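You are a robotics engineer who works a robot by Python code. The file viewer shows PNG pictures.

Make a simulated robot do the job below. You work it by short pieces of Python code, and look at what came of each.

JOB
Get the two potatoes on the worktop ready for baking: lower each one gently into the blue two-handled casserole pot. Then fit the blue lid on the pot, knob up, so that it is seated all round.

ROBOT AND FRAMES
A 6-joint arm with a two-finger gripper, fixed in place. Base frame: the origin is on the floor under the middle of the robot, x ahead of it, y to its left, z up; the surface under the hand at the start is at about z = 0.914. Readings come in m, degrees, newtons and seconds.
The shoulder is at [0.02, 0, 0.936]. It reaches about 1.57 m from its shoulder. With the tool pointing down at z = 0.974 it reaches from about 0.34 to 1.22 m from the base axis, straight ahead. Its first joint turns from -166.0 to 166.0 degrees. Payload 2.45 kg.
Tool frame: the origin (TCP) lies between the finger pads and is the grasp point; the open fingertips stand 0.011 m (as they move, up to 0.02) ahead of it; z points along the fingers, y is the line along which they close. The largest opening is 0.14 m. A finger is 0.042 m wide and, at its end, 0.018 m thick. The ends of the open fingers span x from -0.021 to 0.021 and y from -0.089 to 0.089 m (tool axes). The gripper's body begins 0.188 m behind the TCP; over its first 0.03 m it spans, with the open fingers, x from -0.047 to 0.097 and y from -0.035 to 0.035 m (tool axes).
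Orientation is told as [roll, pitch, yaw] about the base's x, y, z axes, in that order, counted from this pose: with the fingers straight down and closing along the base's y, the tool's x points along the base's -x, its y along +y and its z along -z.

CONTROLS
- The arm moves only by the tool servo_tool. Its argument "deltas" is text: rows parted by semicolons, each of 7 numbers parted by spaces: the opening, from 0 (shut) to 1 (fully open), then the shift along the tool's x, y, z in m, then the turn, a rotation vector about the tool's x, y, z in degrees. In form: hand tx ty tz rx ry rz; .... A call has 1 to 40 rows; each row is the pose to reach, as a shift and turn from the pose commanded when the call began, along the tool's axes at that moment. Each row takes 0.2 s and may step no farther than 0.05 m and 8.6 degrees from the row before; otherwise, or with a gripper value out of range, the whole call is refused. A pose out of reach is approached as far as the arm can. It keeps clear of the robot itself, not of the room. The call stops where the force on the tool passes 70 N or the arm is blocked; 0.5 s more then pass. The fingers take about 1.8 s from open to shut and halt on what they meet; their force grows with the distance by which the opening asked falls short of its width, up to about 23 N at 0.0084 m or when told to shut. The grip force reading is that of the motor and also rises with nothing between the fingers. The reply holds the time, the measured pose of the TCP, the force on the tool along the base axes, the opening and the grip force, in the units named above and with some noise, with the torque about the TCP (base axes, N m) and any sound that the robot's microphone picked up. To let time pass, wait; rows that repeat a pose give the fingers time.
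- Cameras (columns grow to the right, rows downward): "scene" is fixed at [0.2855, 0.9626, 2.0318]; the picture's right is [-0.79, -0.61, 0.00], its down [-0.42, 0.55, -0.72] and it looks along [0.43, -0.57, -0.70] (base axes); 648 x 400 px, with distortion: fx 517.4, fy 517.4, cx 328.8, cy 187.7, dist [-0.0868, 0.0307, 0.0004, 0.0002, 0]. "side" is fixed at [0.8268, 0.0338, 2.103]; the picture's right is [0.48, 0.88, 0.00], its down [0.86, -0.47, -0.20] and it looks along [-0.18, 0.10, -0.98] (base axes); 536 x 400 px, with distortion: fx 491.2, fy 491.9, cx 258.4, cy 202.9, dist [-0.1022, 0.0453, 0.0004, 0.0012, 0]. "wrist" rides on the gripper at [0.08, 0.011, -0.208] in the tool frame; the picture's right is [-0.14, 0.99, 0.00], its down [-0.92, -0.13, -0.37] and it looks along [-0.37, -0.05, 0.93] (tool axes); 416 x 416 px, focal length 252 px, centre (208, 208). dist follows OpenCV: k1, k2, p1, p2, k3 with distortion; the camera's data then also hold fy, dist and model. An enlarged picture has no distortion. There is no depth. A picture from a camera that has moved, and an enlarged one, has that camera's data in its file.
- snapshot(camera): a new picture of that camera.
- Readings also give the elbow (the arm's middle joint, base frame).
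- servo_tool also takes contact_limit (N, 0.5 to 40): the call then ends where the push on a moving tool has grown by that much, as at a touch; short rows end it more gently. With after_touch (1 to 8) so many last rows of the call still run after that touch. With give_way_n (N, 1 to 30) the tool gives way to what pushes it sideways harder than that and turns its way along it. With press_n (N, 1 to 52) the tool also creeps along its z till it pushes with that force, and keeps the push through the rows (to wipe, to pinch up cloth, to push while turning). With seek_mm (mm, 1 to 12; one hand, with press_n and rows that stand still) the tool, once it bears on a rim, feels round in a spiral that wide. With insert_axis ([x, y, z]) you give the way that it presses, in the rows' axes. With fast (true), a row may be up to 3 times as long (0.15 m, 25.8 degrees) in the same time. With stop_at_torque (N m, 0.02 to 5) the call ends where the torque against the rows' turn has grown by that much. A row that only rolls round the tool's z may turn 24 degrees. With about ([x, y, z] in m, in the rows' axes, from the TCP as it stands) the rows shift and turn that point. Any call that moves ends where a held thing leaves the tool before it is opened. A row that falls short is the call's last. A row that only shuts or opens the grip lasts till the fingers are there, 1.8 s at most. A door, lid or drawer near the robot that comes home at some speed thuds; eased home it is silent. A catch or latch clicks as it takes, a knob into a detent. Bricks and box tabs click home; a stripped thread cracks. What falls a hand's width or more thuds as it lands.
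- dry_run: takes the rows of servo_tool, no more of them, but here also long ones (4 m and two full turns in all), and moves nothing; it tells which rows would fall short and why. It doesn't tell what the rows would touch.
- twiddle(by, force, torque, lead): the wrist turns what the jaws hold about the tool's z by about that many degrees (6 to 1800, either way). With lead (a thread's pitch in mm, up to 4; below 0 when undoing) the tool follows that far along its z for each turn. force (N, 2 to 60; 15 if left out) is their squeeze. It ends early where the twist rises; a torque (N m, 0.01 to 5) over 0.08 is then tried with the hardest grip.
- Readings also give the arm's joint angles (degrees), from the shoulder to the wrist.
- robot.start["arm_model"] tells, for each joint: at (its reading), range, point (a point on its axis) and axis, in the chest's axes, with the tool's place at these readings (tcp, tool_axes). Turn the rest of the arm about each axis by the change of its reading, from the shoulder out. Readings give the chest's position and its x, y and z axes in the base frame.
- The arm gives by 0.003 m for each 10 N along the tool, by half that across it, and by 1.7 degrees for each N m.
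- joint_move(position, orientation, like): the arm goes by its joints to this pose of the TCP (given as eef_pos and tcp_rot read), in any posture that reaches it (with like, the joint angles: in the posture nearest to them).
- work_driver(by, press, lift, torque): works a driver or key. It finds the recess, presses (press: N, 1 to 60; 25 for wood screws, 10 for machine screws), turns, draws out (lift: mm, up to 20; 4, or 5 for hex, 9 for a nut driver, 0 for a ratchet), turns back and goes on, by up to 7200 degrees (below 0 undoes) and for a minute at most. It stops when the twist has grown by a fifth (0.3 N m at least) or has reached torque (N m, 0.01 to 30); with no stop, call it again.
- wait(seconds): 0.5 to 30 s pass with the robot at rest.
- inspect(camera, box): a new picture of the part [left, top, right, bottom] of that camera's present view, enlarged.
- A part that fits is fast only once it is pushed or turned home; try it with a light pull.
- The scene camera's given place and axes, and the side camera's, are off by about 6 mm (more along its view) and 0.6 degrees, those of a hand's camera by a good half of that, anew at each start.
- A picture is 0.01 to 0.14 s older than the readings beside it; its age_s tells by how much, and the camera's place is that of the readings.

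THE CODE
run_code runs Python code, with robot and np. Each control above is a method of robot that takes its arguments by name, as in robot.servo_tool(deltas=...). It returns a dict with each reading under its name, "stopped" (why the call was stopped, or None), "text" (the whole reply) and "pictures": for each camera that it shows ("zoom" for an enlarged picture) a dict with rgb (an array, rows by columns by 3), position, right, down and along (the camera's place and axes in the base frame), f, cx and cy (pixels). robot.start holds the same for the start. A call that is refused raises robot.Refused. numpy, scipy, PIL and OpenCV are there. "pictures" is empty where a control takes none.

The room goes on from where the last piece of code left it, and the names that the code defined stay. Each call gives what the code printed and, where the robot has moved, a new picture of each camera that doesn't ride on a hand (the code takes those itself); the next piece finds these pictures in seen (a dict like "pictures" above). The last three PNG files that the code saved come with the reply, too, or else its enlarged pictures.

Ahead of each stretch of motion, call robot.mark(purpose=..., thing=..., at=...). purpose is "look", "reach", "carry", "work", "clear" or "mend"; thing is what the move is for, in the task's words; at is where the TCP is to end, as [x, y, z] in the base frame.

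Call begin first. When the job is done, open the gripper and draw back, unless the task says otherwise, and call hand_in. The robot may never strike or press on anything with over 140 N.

Request:
begin()

```text
The code runs in /workdir/runs/start0.
time: 0.0
eef_pos: [0.66, -0.2036, 1.3471]
tcp_rot: [0.0, 0.0, 0.0]
ft_force: [0.6, 0.2, -0.5]
wrist_torque: [0.06, 0.03, 0.04]
opening: 0.14
grasp_force: 0.1
joint angles: [17.6, 6.0, 0.0, 84.9, 0.0, 89.0, -17.6]
elbow: [0.1356, -0.0351, 1.6279]
chest position: [0.0004, 0.0007, 0.9353]
chest axes: [[1.0, -0.0004, -0.0001], [0.0004, 1.0, 0.0], [0.0001, 0.0, 1.0]]
at 0 s; pictures: scene, side
```

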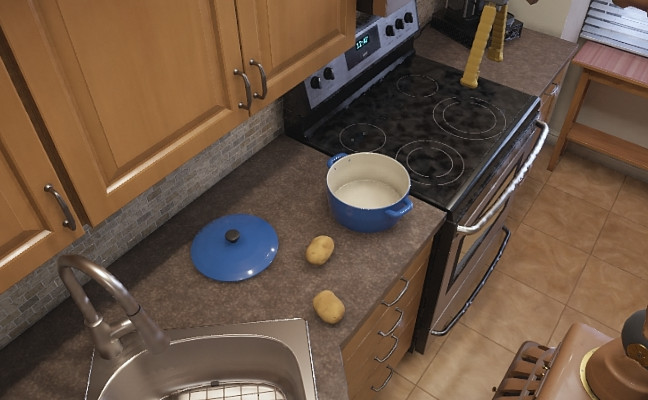

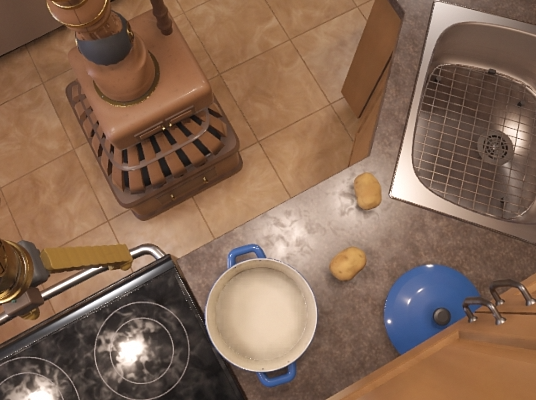

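```python
import cv2, json
from PIL import Image
st=robot.start
print({k:v for k,v in st.items() if k not in('pictures',)})
for c,p in st['pictures'].items():
    print(c,{k:v for k,v in p.items() if k!='rgb'})
def save(p,name,s=1):
    im=Image.fromarray(np.array(p['rgb']).astype(np.uint8))
    if s!=1: im=im.resize((int(im.width*s),int(im.height*s)),Image.LANCZOS)
    im.save(name)
z1=robot.inspect(camera='scene',box=[170,130,430,340])
z2=robot.inspect(camera='side',box=[190,150,500,400])
w0=robot.snapshot(camera='wrist')
for z in (z1,z2,w0):
    for c,p in z['pictures'].items():
        print(c,np.shape(p['rgb']),{k:v for k,v in p.items() if k!='rgb'})
save(z1['pictures']['zoom'],'a.png');save(z2['pictures']['zoom'],'b.png');save(w0['pictures']['wrist'],'c.png',2)
```

```text
{'stopped': None, 'text': 'time: 0.0\neef_pos: [0.66, -0.2036, 1.3471]\ntcp_rot: [0.0, 0.0, 0.0]\nft_force: [0.6, 0.2, -0.5]\nwrist_torque: [0.06, 0.03, 0.04]\nopening: 0.14\ngrasp_force: 0.1\njoint angles: [17.6, 6.0, 0.0, 84.9, 0.0, 89.0, -17.6]\nelbow: [0.1356, -0.0351, 1.6279]\nchest position: [0.0004, 0.0007, 0.9353]\nchest axes: [[1.0, -0.0004, -0.0001], [0.0004, 1.0, 0.0], [0.0001, 0.0, 1.0]]', 'time': 0.0, 'eef_pos': [0.66, -0.2036, 1.3471], 'tcp_rot': [0.0, 0.0, 0.0], 'ft_force': [0.6, 0.2, -0.5], 'wrist_torque': [0.06, 0.03, 0.04], 'opening': 0.14, 'grasp_force': 0.1, 'joint angles': [17.6, 6.0, 0.0, 84.9, 0.0, 89.0, -17.6], 'elbow': [0.1356, -0.0351, 1.6279], 'chest position': [0.0004, 0.0007, 0.9353], 'chest axes': [[1.0, -0.0004, -0.0001], [0.0004, 1.0, 0.0], [0.0001, 0.0, 1.0]], 'arm_model': {'at': [17.6, 6.05, 0.0, 84.93, 0.0, 89.0, -17.59], 'range': [[-164.0, 164.0], [-84.0, 118.0], [0.0, 0.0], [2.0, 147.0], [-164.0, 164.0], [-115.0, 115.0], [-172.0, 172.0]], 'point': [[0.02, 0.0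, -0.2169], [0.0199, 0.0, 0.0003], [0.041, -0.0067, 0.2091], [0.1358, -0.0368, 0.6913], [0.3043, -0.0902, 0.7364], [0.6607, -0.2033, 0.7301], [0.6607, -0.2033, 0.6601]], 'axis': [[0.0001, 0.0, -1.0], [0.3024, 0.9532, 0.0], [0.0, 0.0, 0.0], [0.3024, 0.9532, 0.0], [0.953, -0.3024, -0.0169], [0.3024, 0.9532, 0.0], [0.0005, -0.0002, -1.0]], 'slides': [False, False, False, False, False, False, False], 'tcp': [0.6609, -0.2034, 0.4101], 'tool_axes': [[-1.0, 0.0002, -0.0005], [0.0002, 1.0, -0.0002], [0.0005, -0.0002, -1.0]]}}
scene {'position': array([0.2855, 0.9626, 2.0318]), 'right': array([-0.7944, -0.6073,  0.    ]), 'down': array([-0.4238,  0.5544, -0.7163]), 'along': array([ 0.435 , -0.5691, -0.6978]), 'f': 517.4, 'cx': 328.8, 'cy': 187.7, 'fy': 517.4, 'dist': array([-0.0868,  0.0307,  0.0004,  0.0002,  0.    ]), 'model': 'radial', 'age_s': 0.072}
wrist {'position': array([ 0.5804, -0.1919,  1.5525]), 'right': array([1.376e-01, 9.905e-01, 2.000e-04]), 'down': array([ 0.9206, -0.128 ,  0.3688]), 'along': array([ 0.3652, -0.0505, -0.9295]), 'f': 251.9, 'cx': 208.0, 'cy': 208.0, 'age_s': 0.026}
side {'position': array([0.8268, 0.0338, 2.103 ]), 'right': array([0.4757, 0.8796, 0.    ]), 'down': array([ 0.8612, -0.4658, -0.2036]), 'along': array([-0.1791,  0.0968, -0.9791]), 'f': 491.2, 'cx': 258.4, 'cy': 202.9, 'fy': 491.9, 'dist': array([-0.1022,  0.0453,  0.0004,  0.0012,  0.    ]), 'model': 'radial', 'age_s': 0.114}
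zoom (398, 648, 3) {'position': array([0.2855, 0.9626, 2.0318]), 'right': array([-0.7944, -0.6073,  0.    ]), 'down': array([-0.4238,  0.5544, -0.7163]), 'along': array([ 0.435 , -0.5691, -0.6978]), 'f': 967.1, 'cx': 379.0, 'cy': 108.7, 'age_s': 0.072}
zoom (396, 536, 3) {'position': array([0.8268, 0.0338, 2.103 ]), 'right': array([0.4757, 0.8796, 0.    ]), 'down': array([ 0.8612, -0.4658, -0.2036]), 'along': array([-0.1791,  0.0968, -0.9791]), 'f': 754.1, 'cx': 129.7, 'cy': 82.9, 'age_s': 0.114}
wrist (416, 416, 3) {'position': array([ 0.5804, -0.1919,  1.5525]), 'right': array([1.376e-01, 9.905e-01, 2.000e-04]), 'down': array([ 0.9206, -0.128 ,  0.3688]), 'along': array([ 0.3652, -0.0505, -0.9295]), 'f': 251.9, 'cx': 208.0, 'cy': 208.0, 'age_s': 0.026}
at 0 s; pictures: a.png, b.png, c.png
```

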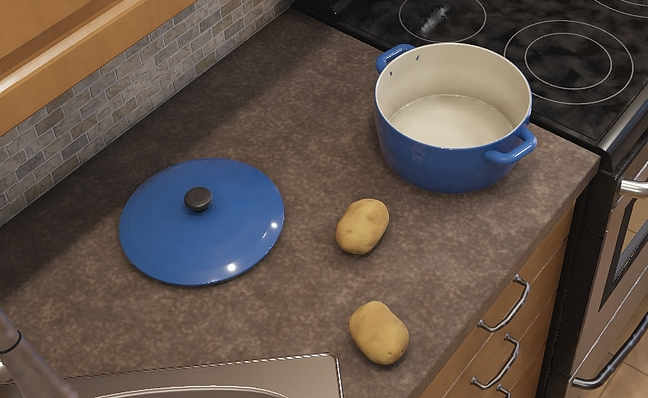

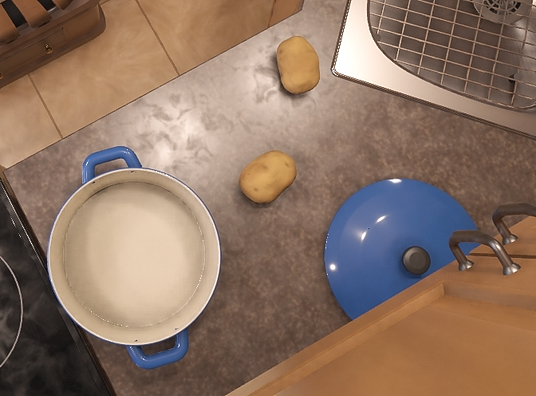

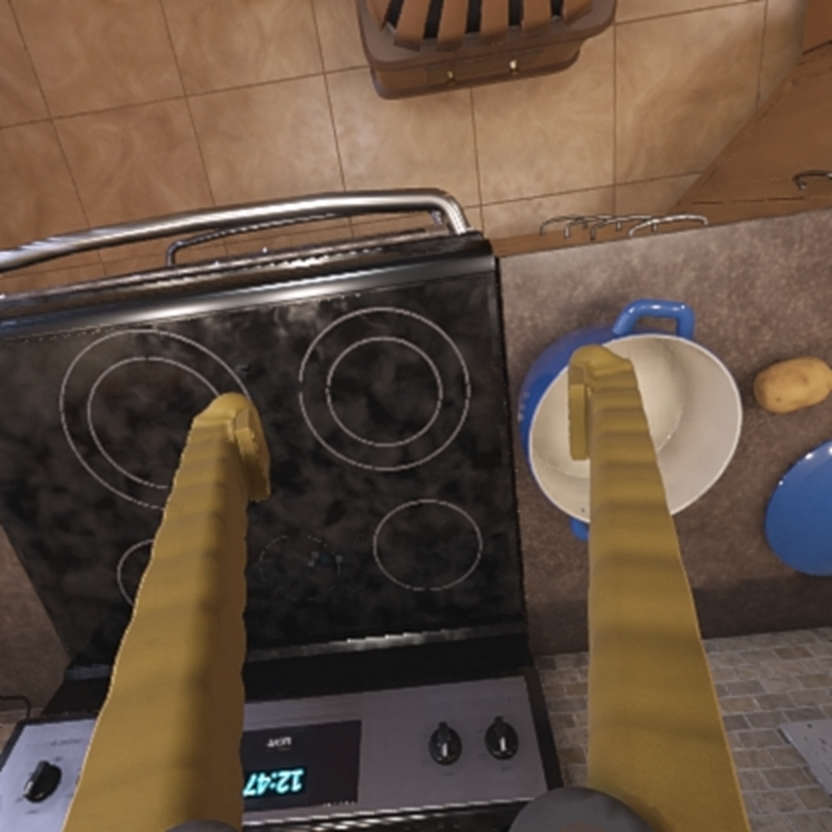

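```python
def ray(p,u,v):
    f=p['f'];fy=p.get('fy',f)
    if 'dist' in p:
        K=np.array([[f,0,p['cx']],[0,fy,p['cy']],[0,0,1.]])
        x,y=cv2.undistortPoints(np.array([[[u,v]]],float),K,np.array(p['dist'],float))[0,0]
    else: x,y=(u-p['cx'])/f,(v-p['cy'])/fy
    d=np.array(p['along'])+x*np.array(p['right'])+y*np.array(p['down'])
    return np.array(p['position']),d/np.linalg.norm(d)
def onz(p,u,v,z):
    o,d=ray(p,u,v);return o+d*(z-o[2])/d[2]
def tri(*obs):
    A=np.zeros((3,3));b=np.zeros(3);R=[ray(*o) for o in obs]
    for o,d in R:
        M=np.eye(3)-np.outer(d,d);A+=M;b+=M@o
    X=np.linalg.solve(A,b)
    return X,[float(np.linalg.norm(np.cross(X-o,d))) for o,d in R]
def proj(p,X):
    X=np.atleast_2d(X)-np.array(p['position'])
    x=X@np.array(p['right']);y=X@np.array(p['down']);z=X@np.array(p['along'])
    x=x/z;y=y/z
    if 'dist' in p:
        k1,k2,p1,p2,k3=p['dist'];r2=x*x+y*y;k=1+k1*r2+k2*r2**2+k3*r2**3
        x,y=x*k+2*p1*x*y+p2*(r2+2*x*x),y*k+p1*(r2+2*y*y)+2*p2*x*y
    return np.stack([p['cx']+p['f']*x,p['cy']+p.get('fy',p['f'])*y],1)
def zoom(c,box): return robot.inspect(camera=c,box=box)['pictures']['zoom']
np.set_printoptions(precision=4,suppress=True)
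A=z1['pictures']['zoom'];B=z2['pictures']['zoom'];W0=w0['pictures']['wrist']
print('knob',tri((A,198,196),(B,416,260)))
print('pot1',tri((A,362,226),(B,268,176)))
print('pot2',tri((A,379,332),(B,298,65)))
print('pot',tri((A,453,95),(B,134,256)))
Zp1=zoom('scene',[310,140,430,240]);Zp2=zoom('side',[185,235,335,395]);Zl1=zoom('scene',[180,205,290,290])
save(Zp1,'a.png',2);save(Zp2,'b.png',2);save(Zl1,'c.png',2)
```

```text
knob (array([1.0537, 0.3919, 0.9582]), [0.0002493762450270463, 0.0002493762450268906])
pot1 (array([0.8448, 0.2696, 0.9256]), [0.0012339959609074796, 0.0012339959609076875])
pot2 (array([0.7149, 0.3999, 0.9312]), [0.0005195128784689722, 0.0005195128784689671])
pot (array([0.8517, 0.0296, 1.004 ]), [0.0024266717008926777, 0.0024266717008928317])
at 0 s; pictures: a.png, b.png, c.png
```

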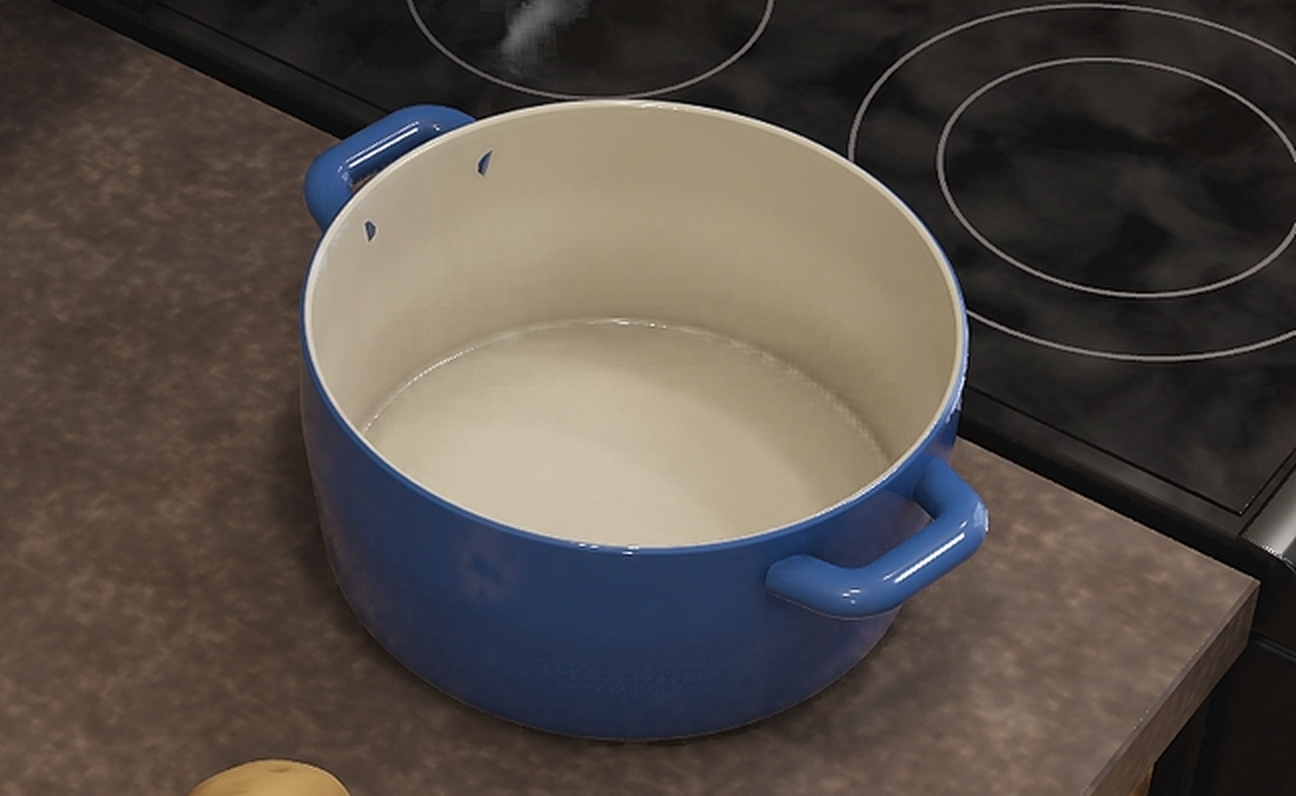

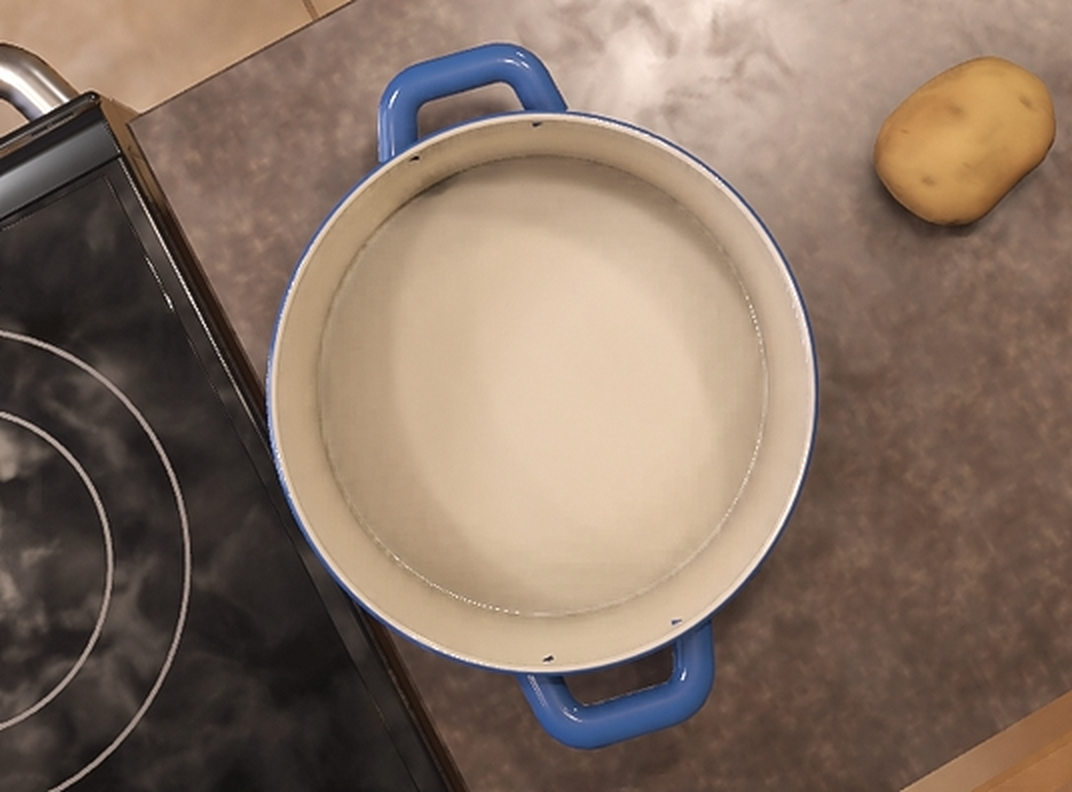

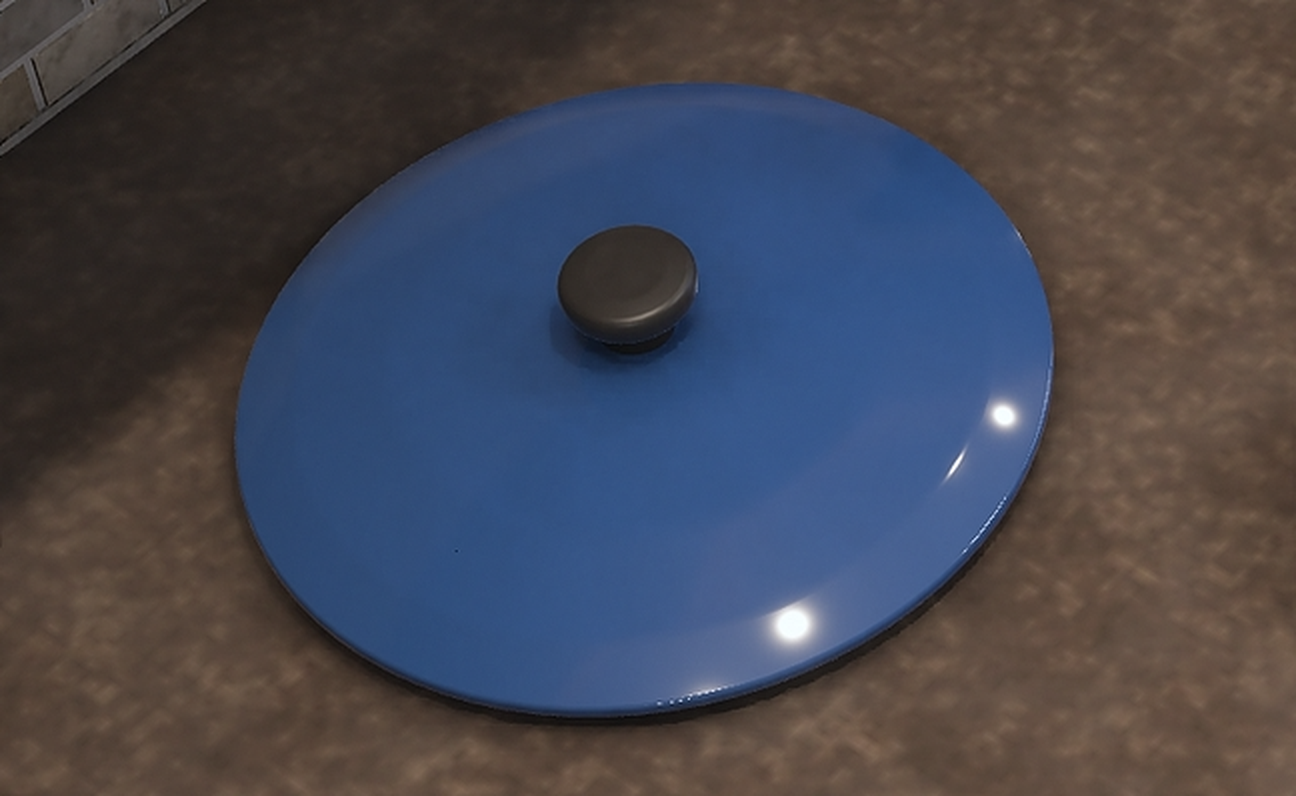

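```python
print('corner',tri((Zp1,1259/2,581/2),(Zp2,131/2,121/2)),tri((Zp1,1259/2,581/2),(Zp2,131/2,121/2),(W0,249,129)))
for p,u,v in ((Zp1,1259/2,581/2),(Zp2,131/2,121/2),(W0,249,129)): print(onz(p,u,v,0.914))
print('rivets',tri((Zp1,485/2,163/2),(Zp2,548/2,659/2)),tri((Zp1,370/2,231/2),(Zp2,676/2,622/2)))
Zc1=zoom('scene',[190,20,380,150]);Zc2=zoom('side',[400,255,536,400]);Zc3=zoom('scene',[0,130,260,400])
save(Zc1,'a.png',2);save(Zc2,'b.png',2);save(Zc3,'c.png',2)
```

```text
corner (array([ 0.6403, -0.0888,  0.9025]), [0.003496527747461487, 0.0034965277474614197]) (array([ 0.6413, -0.0935,  0.8966]), [0.003959200897362618, 0.005458134134673556, 0.003925723357264596])
[ 0.6395 -0.0758  0.914 ]
[ 0.6391 -0.0894  0.914 ]
[ 0.6408 -0.0997  0.914 ]
rivets (array([ 0.9558, -0.0235,  0.9882]), [0.002683840473661842, 0.00268384047366171]) (array([0.9687, 0.0341, 0.9871]), [0.002091747169564326, 0.0020917471695645422])
at 0 s; pictures: a.png, b.png, c.png
```

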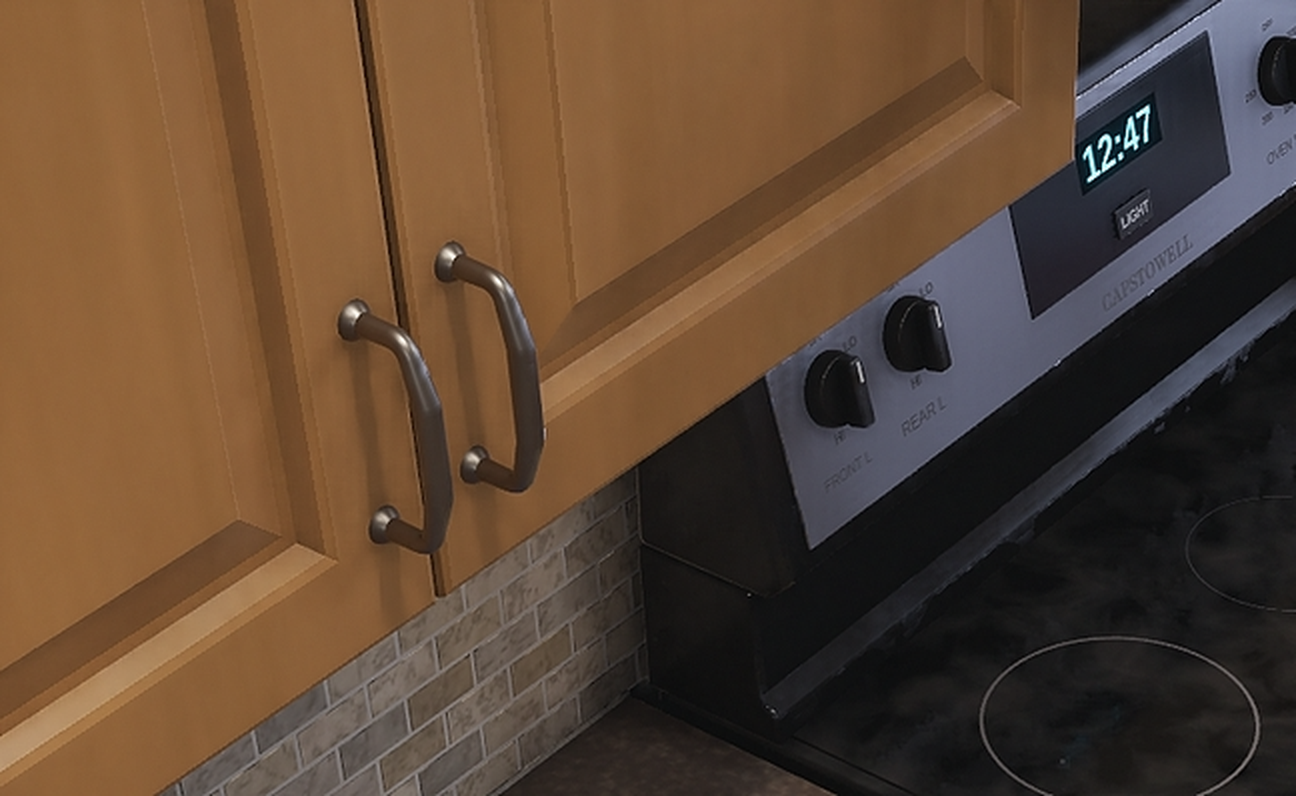

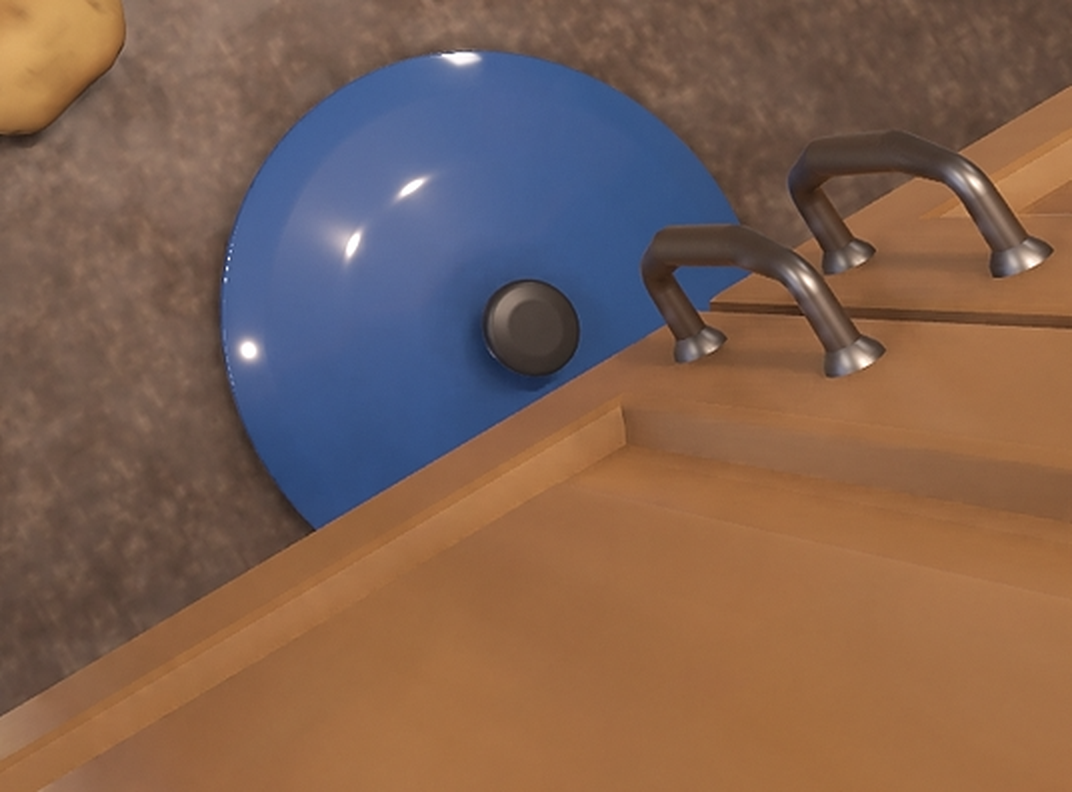

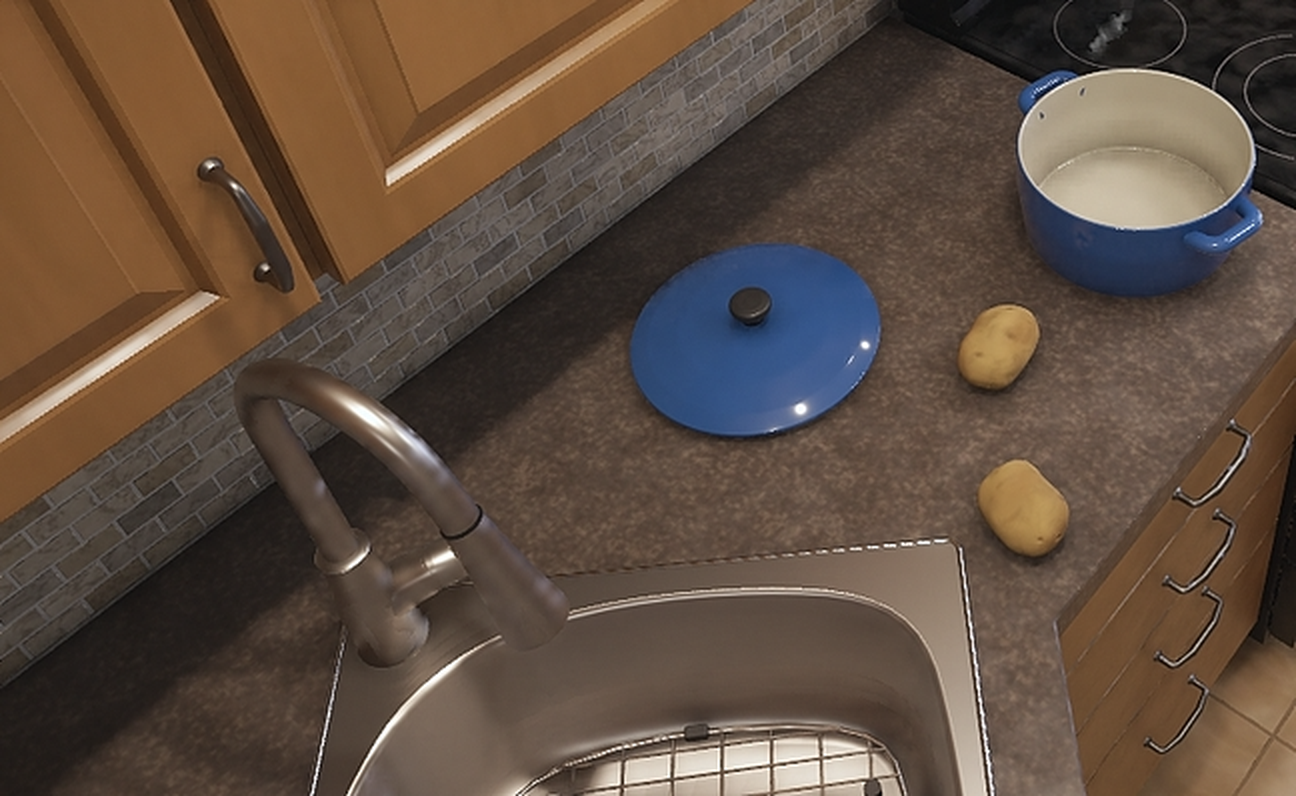

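```python
h=lambda p,u,v:(p,u/2,v/2)
print('door gap bottom',tri(h(Zc1,440,597),h(Zc2,710,305)))
print('h1 low',tri(h(Zc1,472,465),h(Zc2,700,348)))
print('h1 up',tri(h(Zc1,449,261),h(Zc2,855,360)))
print('h2 low',tri(h(Zc1,383,524),h(Zc2,849,261)))
print('h2 up',tri(h(Zc1,352,319),h(Zc2,1022,261)))
print('h1 mid',tri(h(Zc1,523,365),h(Zc2,730,243)))
print('h2 mid',tri(h(Zc1,428,420),h(Zc2,890,152)))
print('knob',tri(h(Zl1,627,275),h(Zc2,535,328)))
Zr1=zoom('scene',[420,0,560,110]);Zr2=zoom('side',[0,200,160,350]);Zr3=zoom('side',[320,160,420,295])
save(Zr1,'a.png',2);save(Zr2,'b.png',2);save(Zr3,'c.png',2)
```

```text
door gap bottom (array([0.9983, 0.3231, 1.3367]), [0.0003521233882271649, 0.0003521233882272011])
h1 low (array([0.9977, 0.2981, 1.3815]), [0.0009279684989628363, 0.0009279684989630334])
h1 up (array([0.9975, 0.2983, 1.4664]), [0.000479873687723347, 0.00047987368772307723])
h2 low (array([0.9967, 0.3462, 1.383 ]), [0.0001878311984156258, 0.0001878311984156469])
h2 up (array([0.9969, 0.3468, 1.4672]), [0.00014746539728843625, 0.00014746539728831254])
h1 mid (array([0.9659, 0.2987, 1.4369]), [0.00031721093004576404, 0.00031721093004617317])
h2 mid (array([0.9657, 0.3466, 1.4393]), [0.00018621458729705021, 0.00018621458729734992])
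knob (array([1.0542, 0.3929, 0.9579]), [0.0013359363038890164, 0.001335936303889229])
at 0 s; pictures: a.png, b.png, c.png
```

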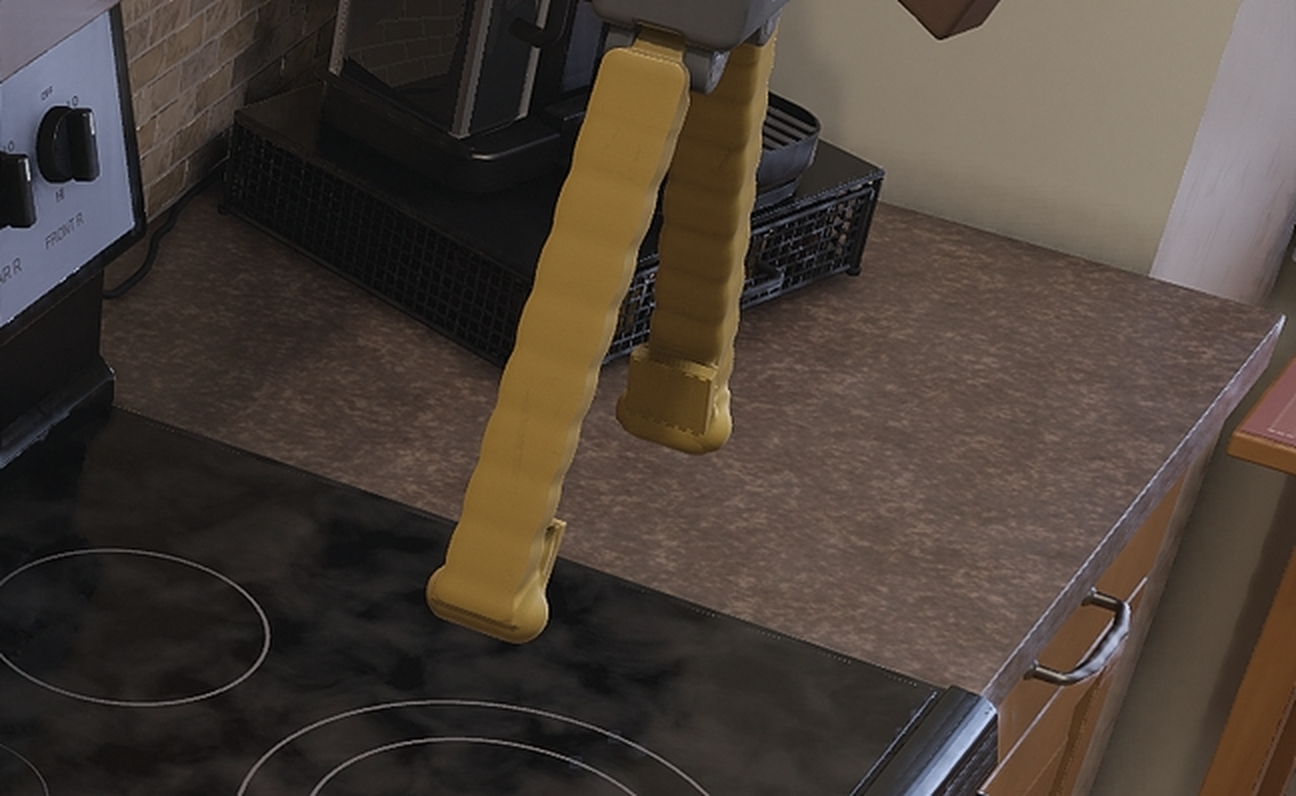

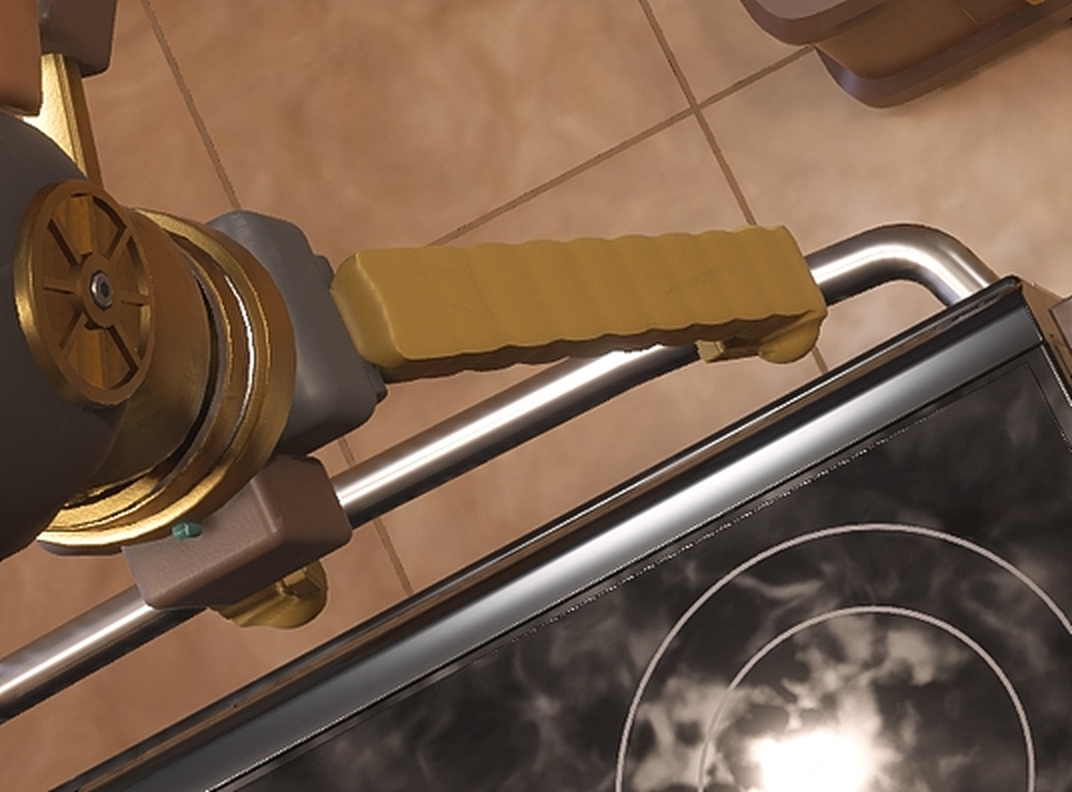

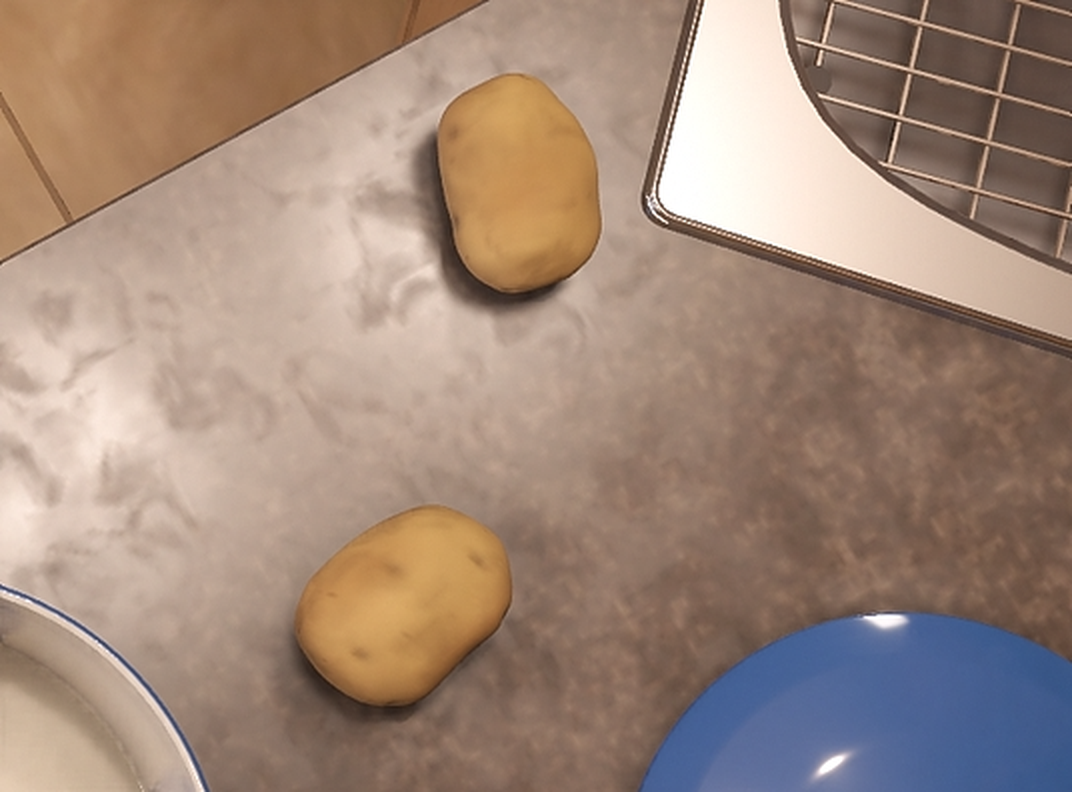

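```python
from scipy.spatial.transform import Rotation as Rot, Slerp
from scipy.optimize import least_squares
from scipy import ndimage as ndi
def potato_contours(p,amin=300):
    hsv=cv2.cvtColor(np.array(p['rgb']).astype(np.uint8),cv2.COLOR_RGB2HSV)
    m=((hsv[...,0]>=11)&(hsv[...,0]<=26)&(hsv[...,1]>115)&(hsv[...,2]>85)).astype(np.uint8)
    m=cv2.morphologyEx(m,cv2.MORPH_OPEN,np.ones((3,3)))
    cs,_=cv2.findContours(m,cv2.RETR_EXTERNAL,cv2.CHAIN_APPROX_NONE)
    return [c[:,0,:].astype(float) for c in cs if cv2.contourArea(c)>amin]
def shape(p,c,z):
    P=np.array([onz(p,u,v,z) for u,v in c])[:,:2]
    M=cv2.moments((P*1000).astype(np.float32));cx,cy=M['m10']/M['m00']/1000,M['m01']/M['m00']/1000
    ang=0.5*np.arctan2(2*M['mu11'],M['mu20']-M['mu02'])
    a=np.array([np.cos(ang),np.sin(ang)]);b=np.array([-a[1],a[0]]);Q=P-[cx,cy]
    return np.array([cx,cy]),np.degrees(ang),np.array([(Q@a).min(),(Q@a).max(),(Q@b).min(),(Q@b).max()])
for c in potato_contours(Zr3): print(c.mean(0),shape(Zr3,c,0.935))
Zq=zoom('scene',[290,228,360,330])
for c in potato_contours(Zq): print(c.mean(0),shape(Zq,c,0.935))
Zh=zoom('scene',[320,0,450,80])
Zw=zoom('wrist',[240,110,416,300])
save(Zq,'a.png',2);save(Zh,'b.png',2);save(Zw,'c.png',2)
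```

```text
[202.1661 301.4549] (array([0.8435, 0.2666]), np.float64(-83.08647684894592), array([-0.0476,  0.0455, -0.0328,  0.0338]))
[258.9493  92.0254] (array([0.7143, 0.3989]), np.float64(-21.58764468585905), array([-0.0471,  0.0461, -0.0313,  0.0334]))
[110.8117  30.3377] (array([0.6083, 0.318 ]), np.float64(70.76583912668832), array([-0.0711,  0.1097, -0.0432,  0.0363]))
[11.0163 18.2764] (array([0.5587, 0.246 ]), np.float64(-37.52349587656381), array([-0.0166,  0.0201, -0.0115,  0.012 ]))
[632.1818 357.751 ] (array([0.5453, 0.3232]), np.float64(-71.74446075010887), array([-0.0315,  0.0469, -0.0133,  0.0144]))
[513.1802 350.5689] (array([0.6073, 0.3589]), np.float64(88.89395235367955), array([-0.0452,  0.051 , -0.0126,  0.0129]))
[337.3009 308.5251] (array([0.715 , 0.4027]), np.float64(-24.954300595374473), array([-0.048 ,  0.0468, -0.0349,  0.0337]))
[592.4935 324.7694] (array([0.5781, 0.3231]), np.float64(88.08672658534267), array([-0.0878,  0.0664, -0.0165,  0.0176]))
[595.7059 245.5837] (array([0.6081, 0.2649]), np.float64(-89.88109338642175), array([-0.0402,  0.0408, -0.0119,  0.0117]))
[640.4175 178.8835] (array([0.6132, 0.2023]), np.float64(-65.5346934649548), array([-0.0161,  0.022 , -0.0071,  0.0091]))
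[302.9712  84.9551] (array([0.8428, 0.2742]), np.float64(-73.29362242719833), array([-0.05  ,  0.051 , -0.0339,  0.0347]))
at 0 s; pictures: a.png, b.png, c.png
```

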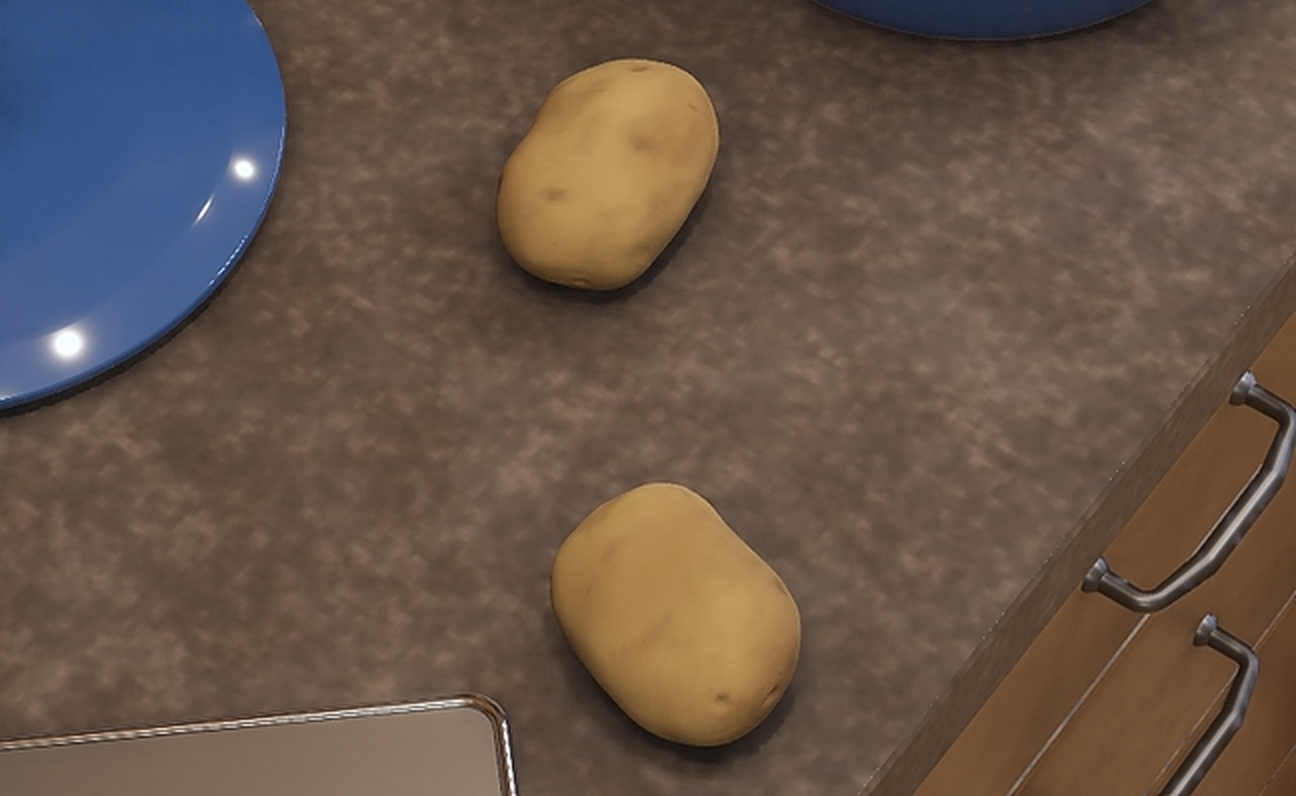

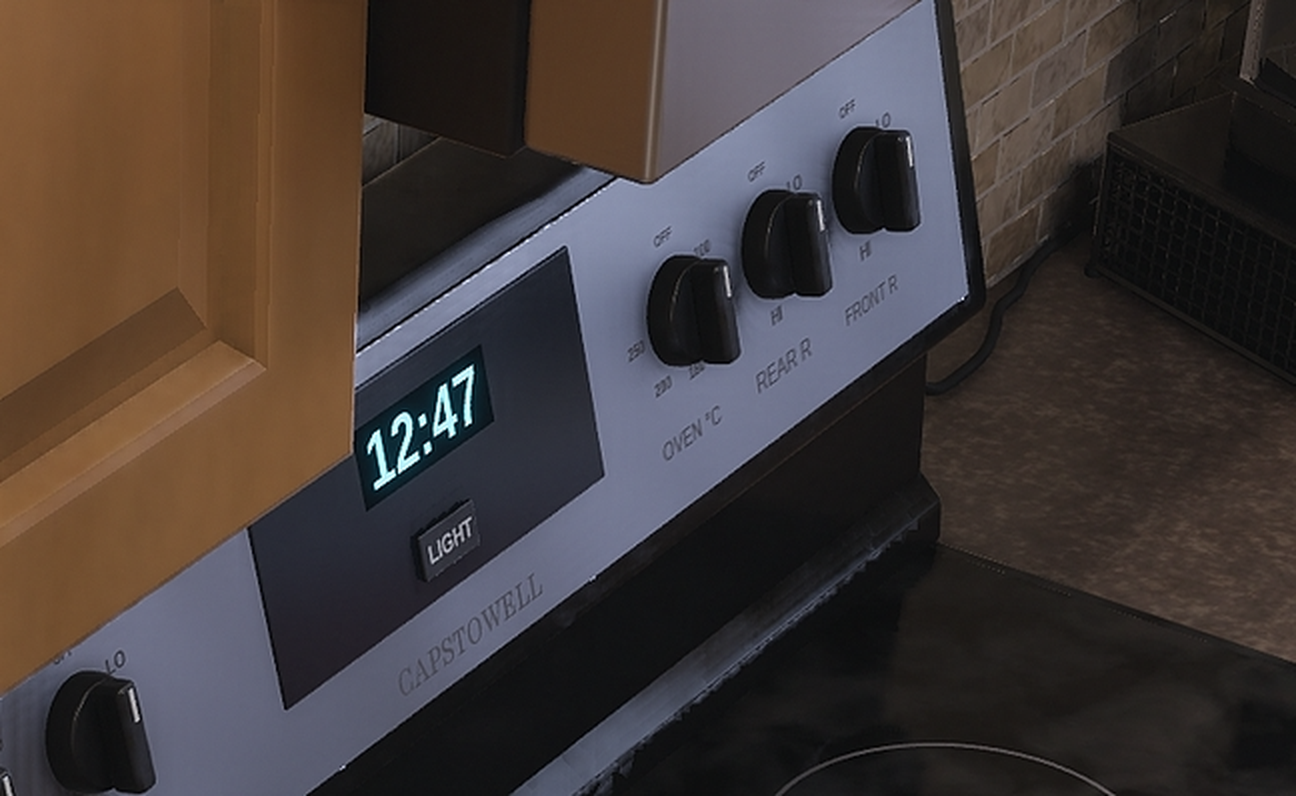

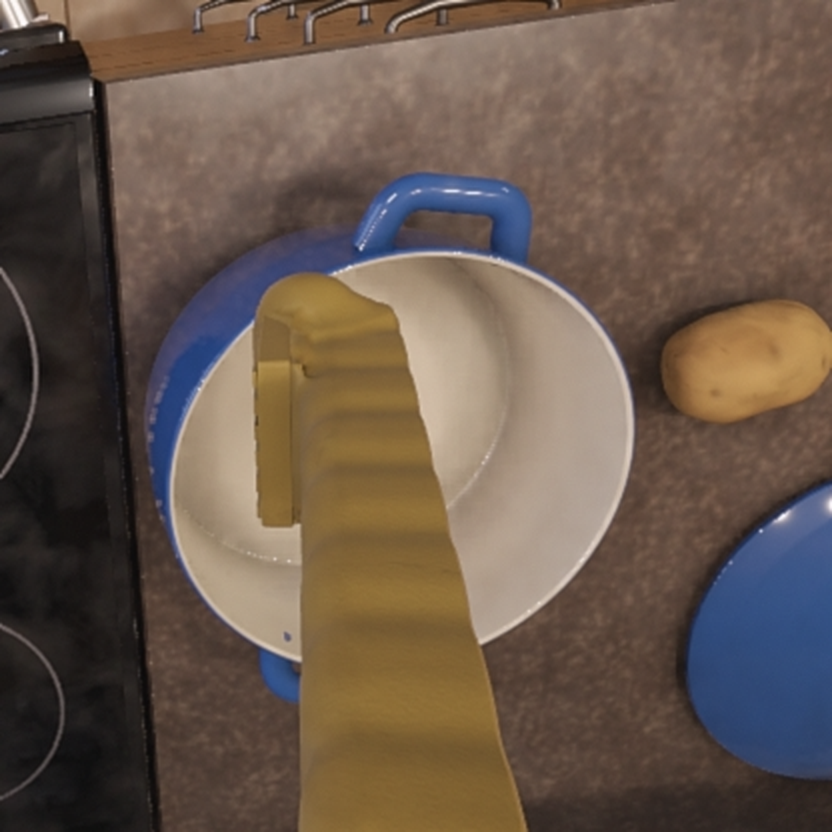

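```python
o,d=ray(Zh,325,91)
for y in(-0.08,-0.1,-0.12):print('microwave corner',o+d*(y-o[1])/d[1])
o,d=ray(Zh,352/2,455/2);print('cab corner',o+d*(0.998-o[0])/d[0])
def circ(P):
    P=np.array(P)[:,:2];A_=np.c_[2*P,np.ones(len(P))];s=np.linalg.lstsq(A_,(P**2).sum(1),rcond=None)[0]
    r=np.sqrt(s[2]+s[0]**2+s[1]**2);return s[:2],r,np.std(np.linalg.norm(P-s[:2],axis=1))
print('rim outer',circ([onz(Zp2,u/2,v/2,1.012) for u,v in[(266,395),(819,395),(548,111),(540,675)]]))
print('floor',circ([onz(Zp2,u/2,v/2,0.92) for u,v in[(320,385),(768,385),(545,155),(540,615),(396,560),(750,300)]]))
R0=np.diag([-1.,1,-1])
def Rm(rpy): return Rot.from_euler('xyz',rpy,degrees=True).as_matrix()@R0
S={'p':np.array(st['eef_pos']),'R':Rm(st['tcp_rot']),'g':1.0}
def rows_of(poses):
    out=[]
    for p,R,g in poses:
        t=S['R'].T@(np.array(p)-S['p']);rv=Rot.from_matrix(S['R'].T@R).as_rotvec(degrees=True)
        out.append('%.4f %.5f %.5f %.5f %.3f %.3f %.3f'%(g,*t,*rv))
    return '; '.join(out)
def brief(r): print({k:r[k] for k in('time','eef_pos','tcp_rot','ft_force','wrist_torque','opening','grasp_force','joint angles','stopped') if k in r},[l for l in r['text'].split('\n') if l.split(':')[0] not in('time','eef_pos','tcp_rot','ft_force','wrist_torque','opening','grasp_force','joint angles','elbow','chest position','chest axes')])
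def run(poses,**kw):
    r=robot.servo_tool(deltas=rows_of(poses),**kw);brief(r)
    if r['stopped']: S.update(p=np.array(r['eef_pos']),R=Rm(r['tcp_rot']),g=poses[-1][2])
    else: S.update(p=np.array(poses[-1][0],float),R=poses[-1][1],g=poses[-1][2])
    return r
def sm(x): x=np.clip(x,0,1);return x*x*(3-2*x)
def path(pts,rpy=None,g=None,v=0.04,w=7.5,rad=0.06,rs=(0,1),gs=(0,1),ramp=3,start=None):
    s0=start or S
    P=[np.array(s0['p'],float)]+[np.array(q,float) for q in pts];D=[P[0]]
    for i in range(1,len(P)-1):
        a,b,c=P[i-1:i+2];la,lc=np.linalg.norm(a-b),np.linalg.norm(c-b)
        rr=rad[i-1] if np.ndim(rad) else rad
        A_=b+(a-b)/la*min(rr,la*(0.95 if i==1 else .5));C=b+(c-b)/lc*min(rr,lc*(0.95 if i==len(P)-2 else .5))
        D+=[(1-t)**2*A_+2*t*(1-t)*b+t*t*C for t in np.linspace(0,1,30)]
    D=np.array(D+[P[-1]]);s=np.r_[0,np.cumsum(np.linalg.norm(np.diff(D,axis=0),axis=1))];L=s[-1];s/=L
    R1=s0['R'] if rpy is None else Rm(rpy);g1=s0['g'] if g is None else g
    rv=Rot.from_matrix(R1@s0['R'].T).as_rotvec();ang=np.degrees(np.linalg.norm(rv))
    for n in range(2,41):
        k=np.arange(n)+.5;vel=np.minimum(1,np.minimum(k,n-k)/ramp);u=np.cumsum(vel)/vel.sum()
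        x=np.clip((u-rs[0])/(rs[1]-rs[0]),0,1);ur=x if rs==(0,1) else .5*x+.5*sm(x)
        if np.diff(np.r_[0,u]).max()*L<=v and np.diff(np.r_[0,ur]).max()*ang<=w:break
    ug=np.clip((u-gs[0])/(gs[1]-gs[0]),0,1)
    return [(np.array([np.interp(a,s,D[:,j]) for j in range(3)]),Rot.from_rotvec(rv*b).as_matrix()@s0['R'],s0['g']+(g1-s0['g'])*c) for a,b,c in zip(u,ur,ug)]
pp=path([[0.8435,0.267,1.12],[0.8435,0.267,1.04]],rpy=[0,0,-80],g=0.78,rad=0.08)
print(len(pp));print(robot.dry_run(deltas=rows_of(pp))['text'])
```

```text
microwave corner [ 0.9053 -0.08    1.4474]
microwave corner [ 0.9172 -0.1     1.4362]
microwave corner [ 0.9291 -0.12    1.425 ]
cab corner [ 0.998  -0.0862  1.3373]
rim outer (array([0.8476, 0.0296]), np.float64(0.1229923661673514), np.float64(0.0003352977515131789))
floor (array([0.8474, 0.0307]), np.float64(0.10847638118416227), np.float64(0.00040109685615017916))
19
every row is in reach
at 0 s; pictures: scene, side
```

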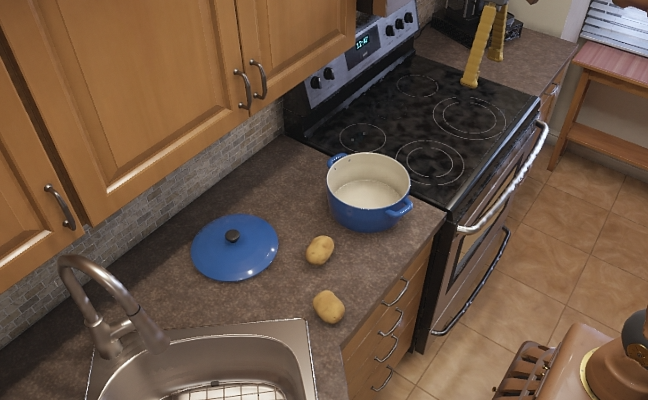

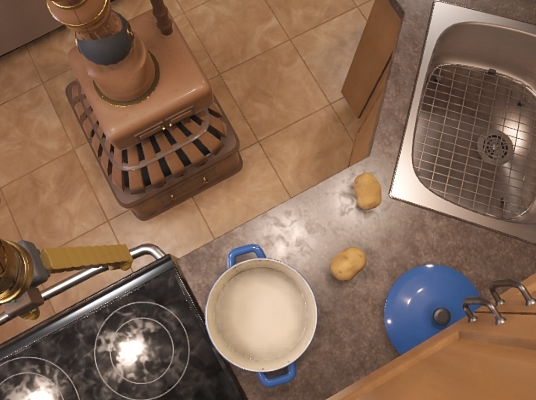

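```python
robot.mark(purpose='reach',thing='first potato',at=[0.8435,0.267,0.94])
r=run(path([[0.835,0.267,1.10],[0.8435,0.267,1.02]],rpy=[0,0,-80],g=0.78,rad=0.08))
W1=robot.snapshot(camera='wrist')['pictures']['wrist'];print({k:v for k,v in W1.items() if k!='rgb'})
W1z=zoom('wrist',[100,90,316,306])
S1=zoom('scene',[250,140,420,280])
save(W1,'a.png',2);save(W1z,'b.png',2);save(S1,'c.png',2)
```

```text
{'time': 4.3, 'eef_pos': [0.8471, 0.2665, 1.0184], 'tcp_rot': [0.3, -0.1, -80.0], 'ft_force': [-0.8, -0.9, -0.2], 'wrist_torque': [-0.01, 0.01, -0.01], 'opening': 0.1099, 'grasp_force': 0.1, 'joint angles': [-18.0, 26.3, 0.0, 90.3, -0.1, 63.1, 98.0], 'stopped': None} ["joints allow a turn about the tool's z of: [70.0, -270.0]"]
{'position': array([0.8423, 0.3475, 1.2262]), 'right': array([0.9993, 0.0372, 0.0061]), 'down': array([ 0.0323, -0.9289,  0.3692]), 'along': array([ 0.0194, -0.3687, -0.9293]), 'f': 251.9, 'cx': 208.0, 'cy': 208.0, 'age_s': 0.02}
at 4 s; pictures: scene, side, a.png, b.png, c.png
```

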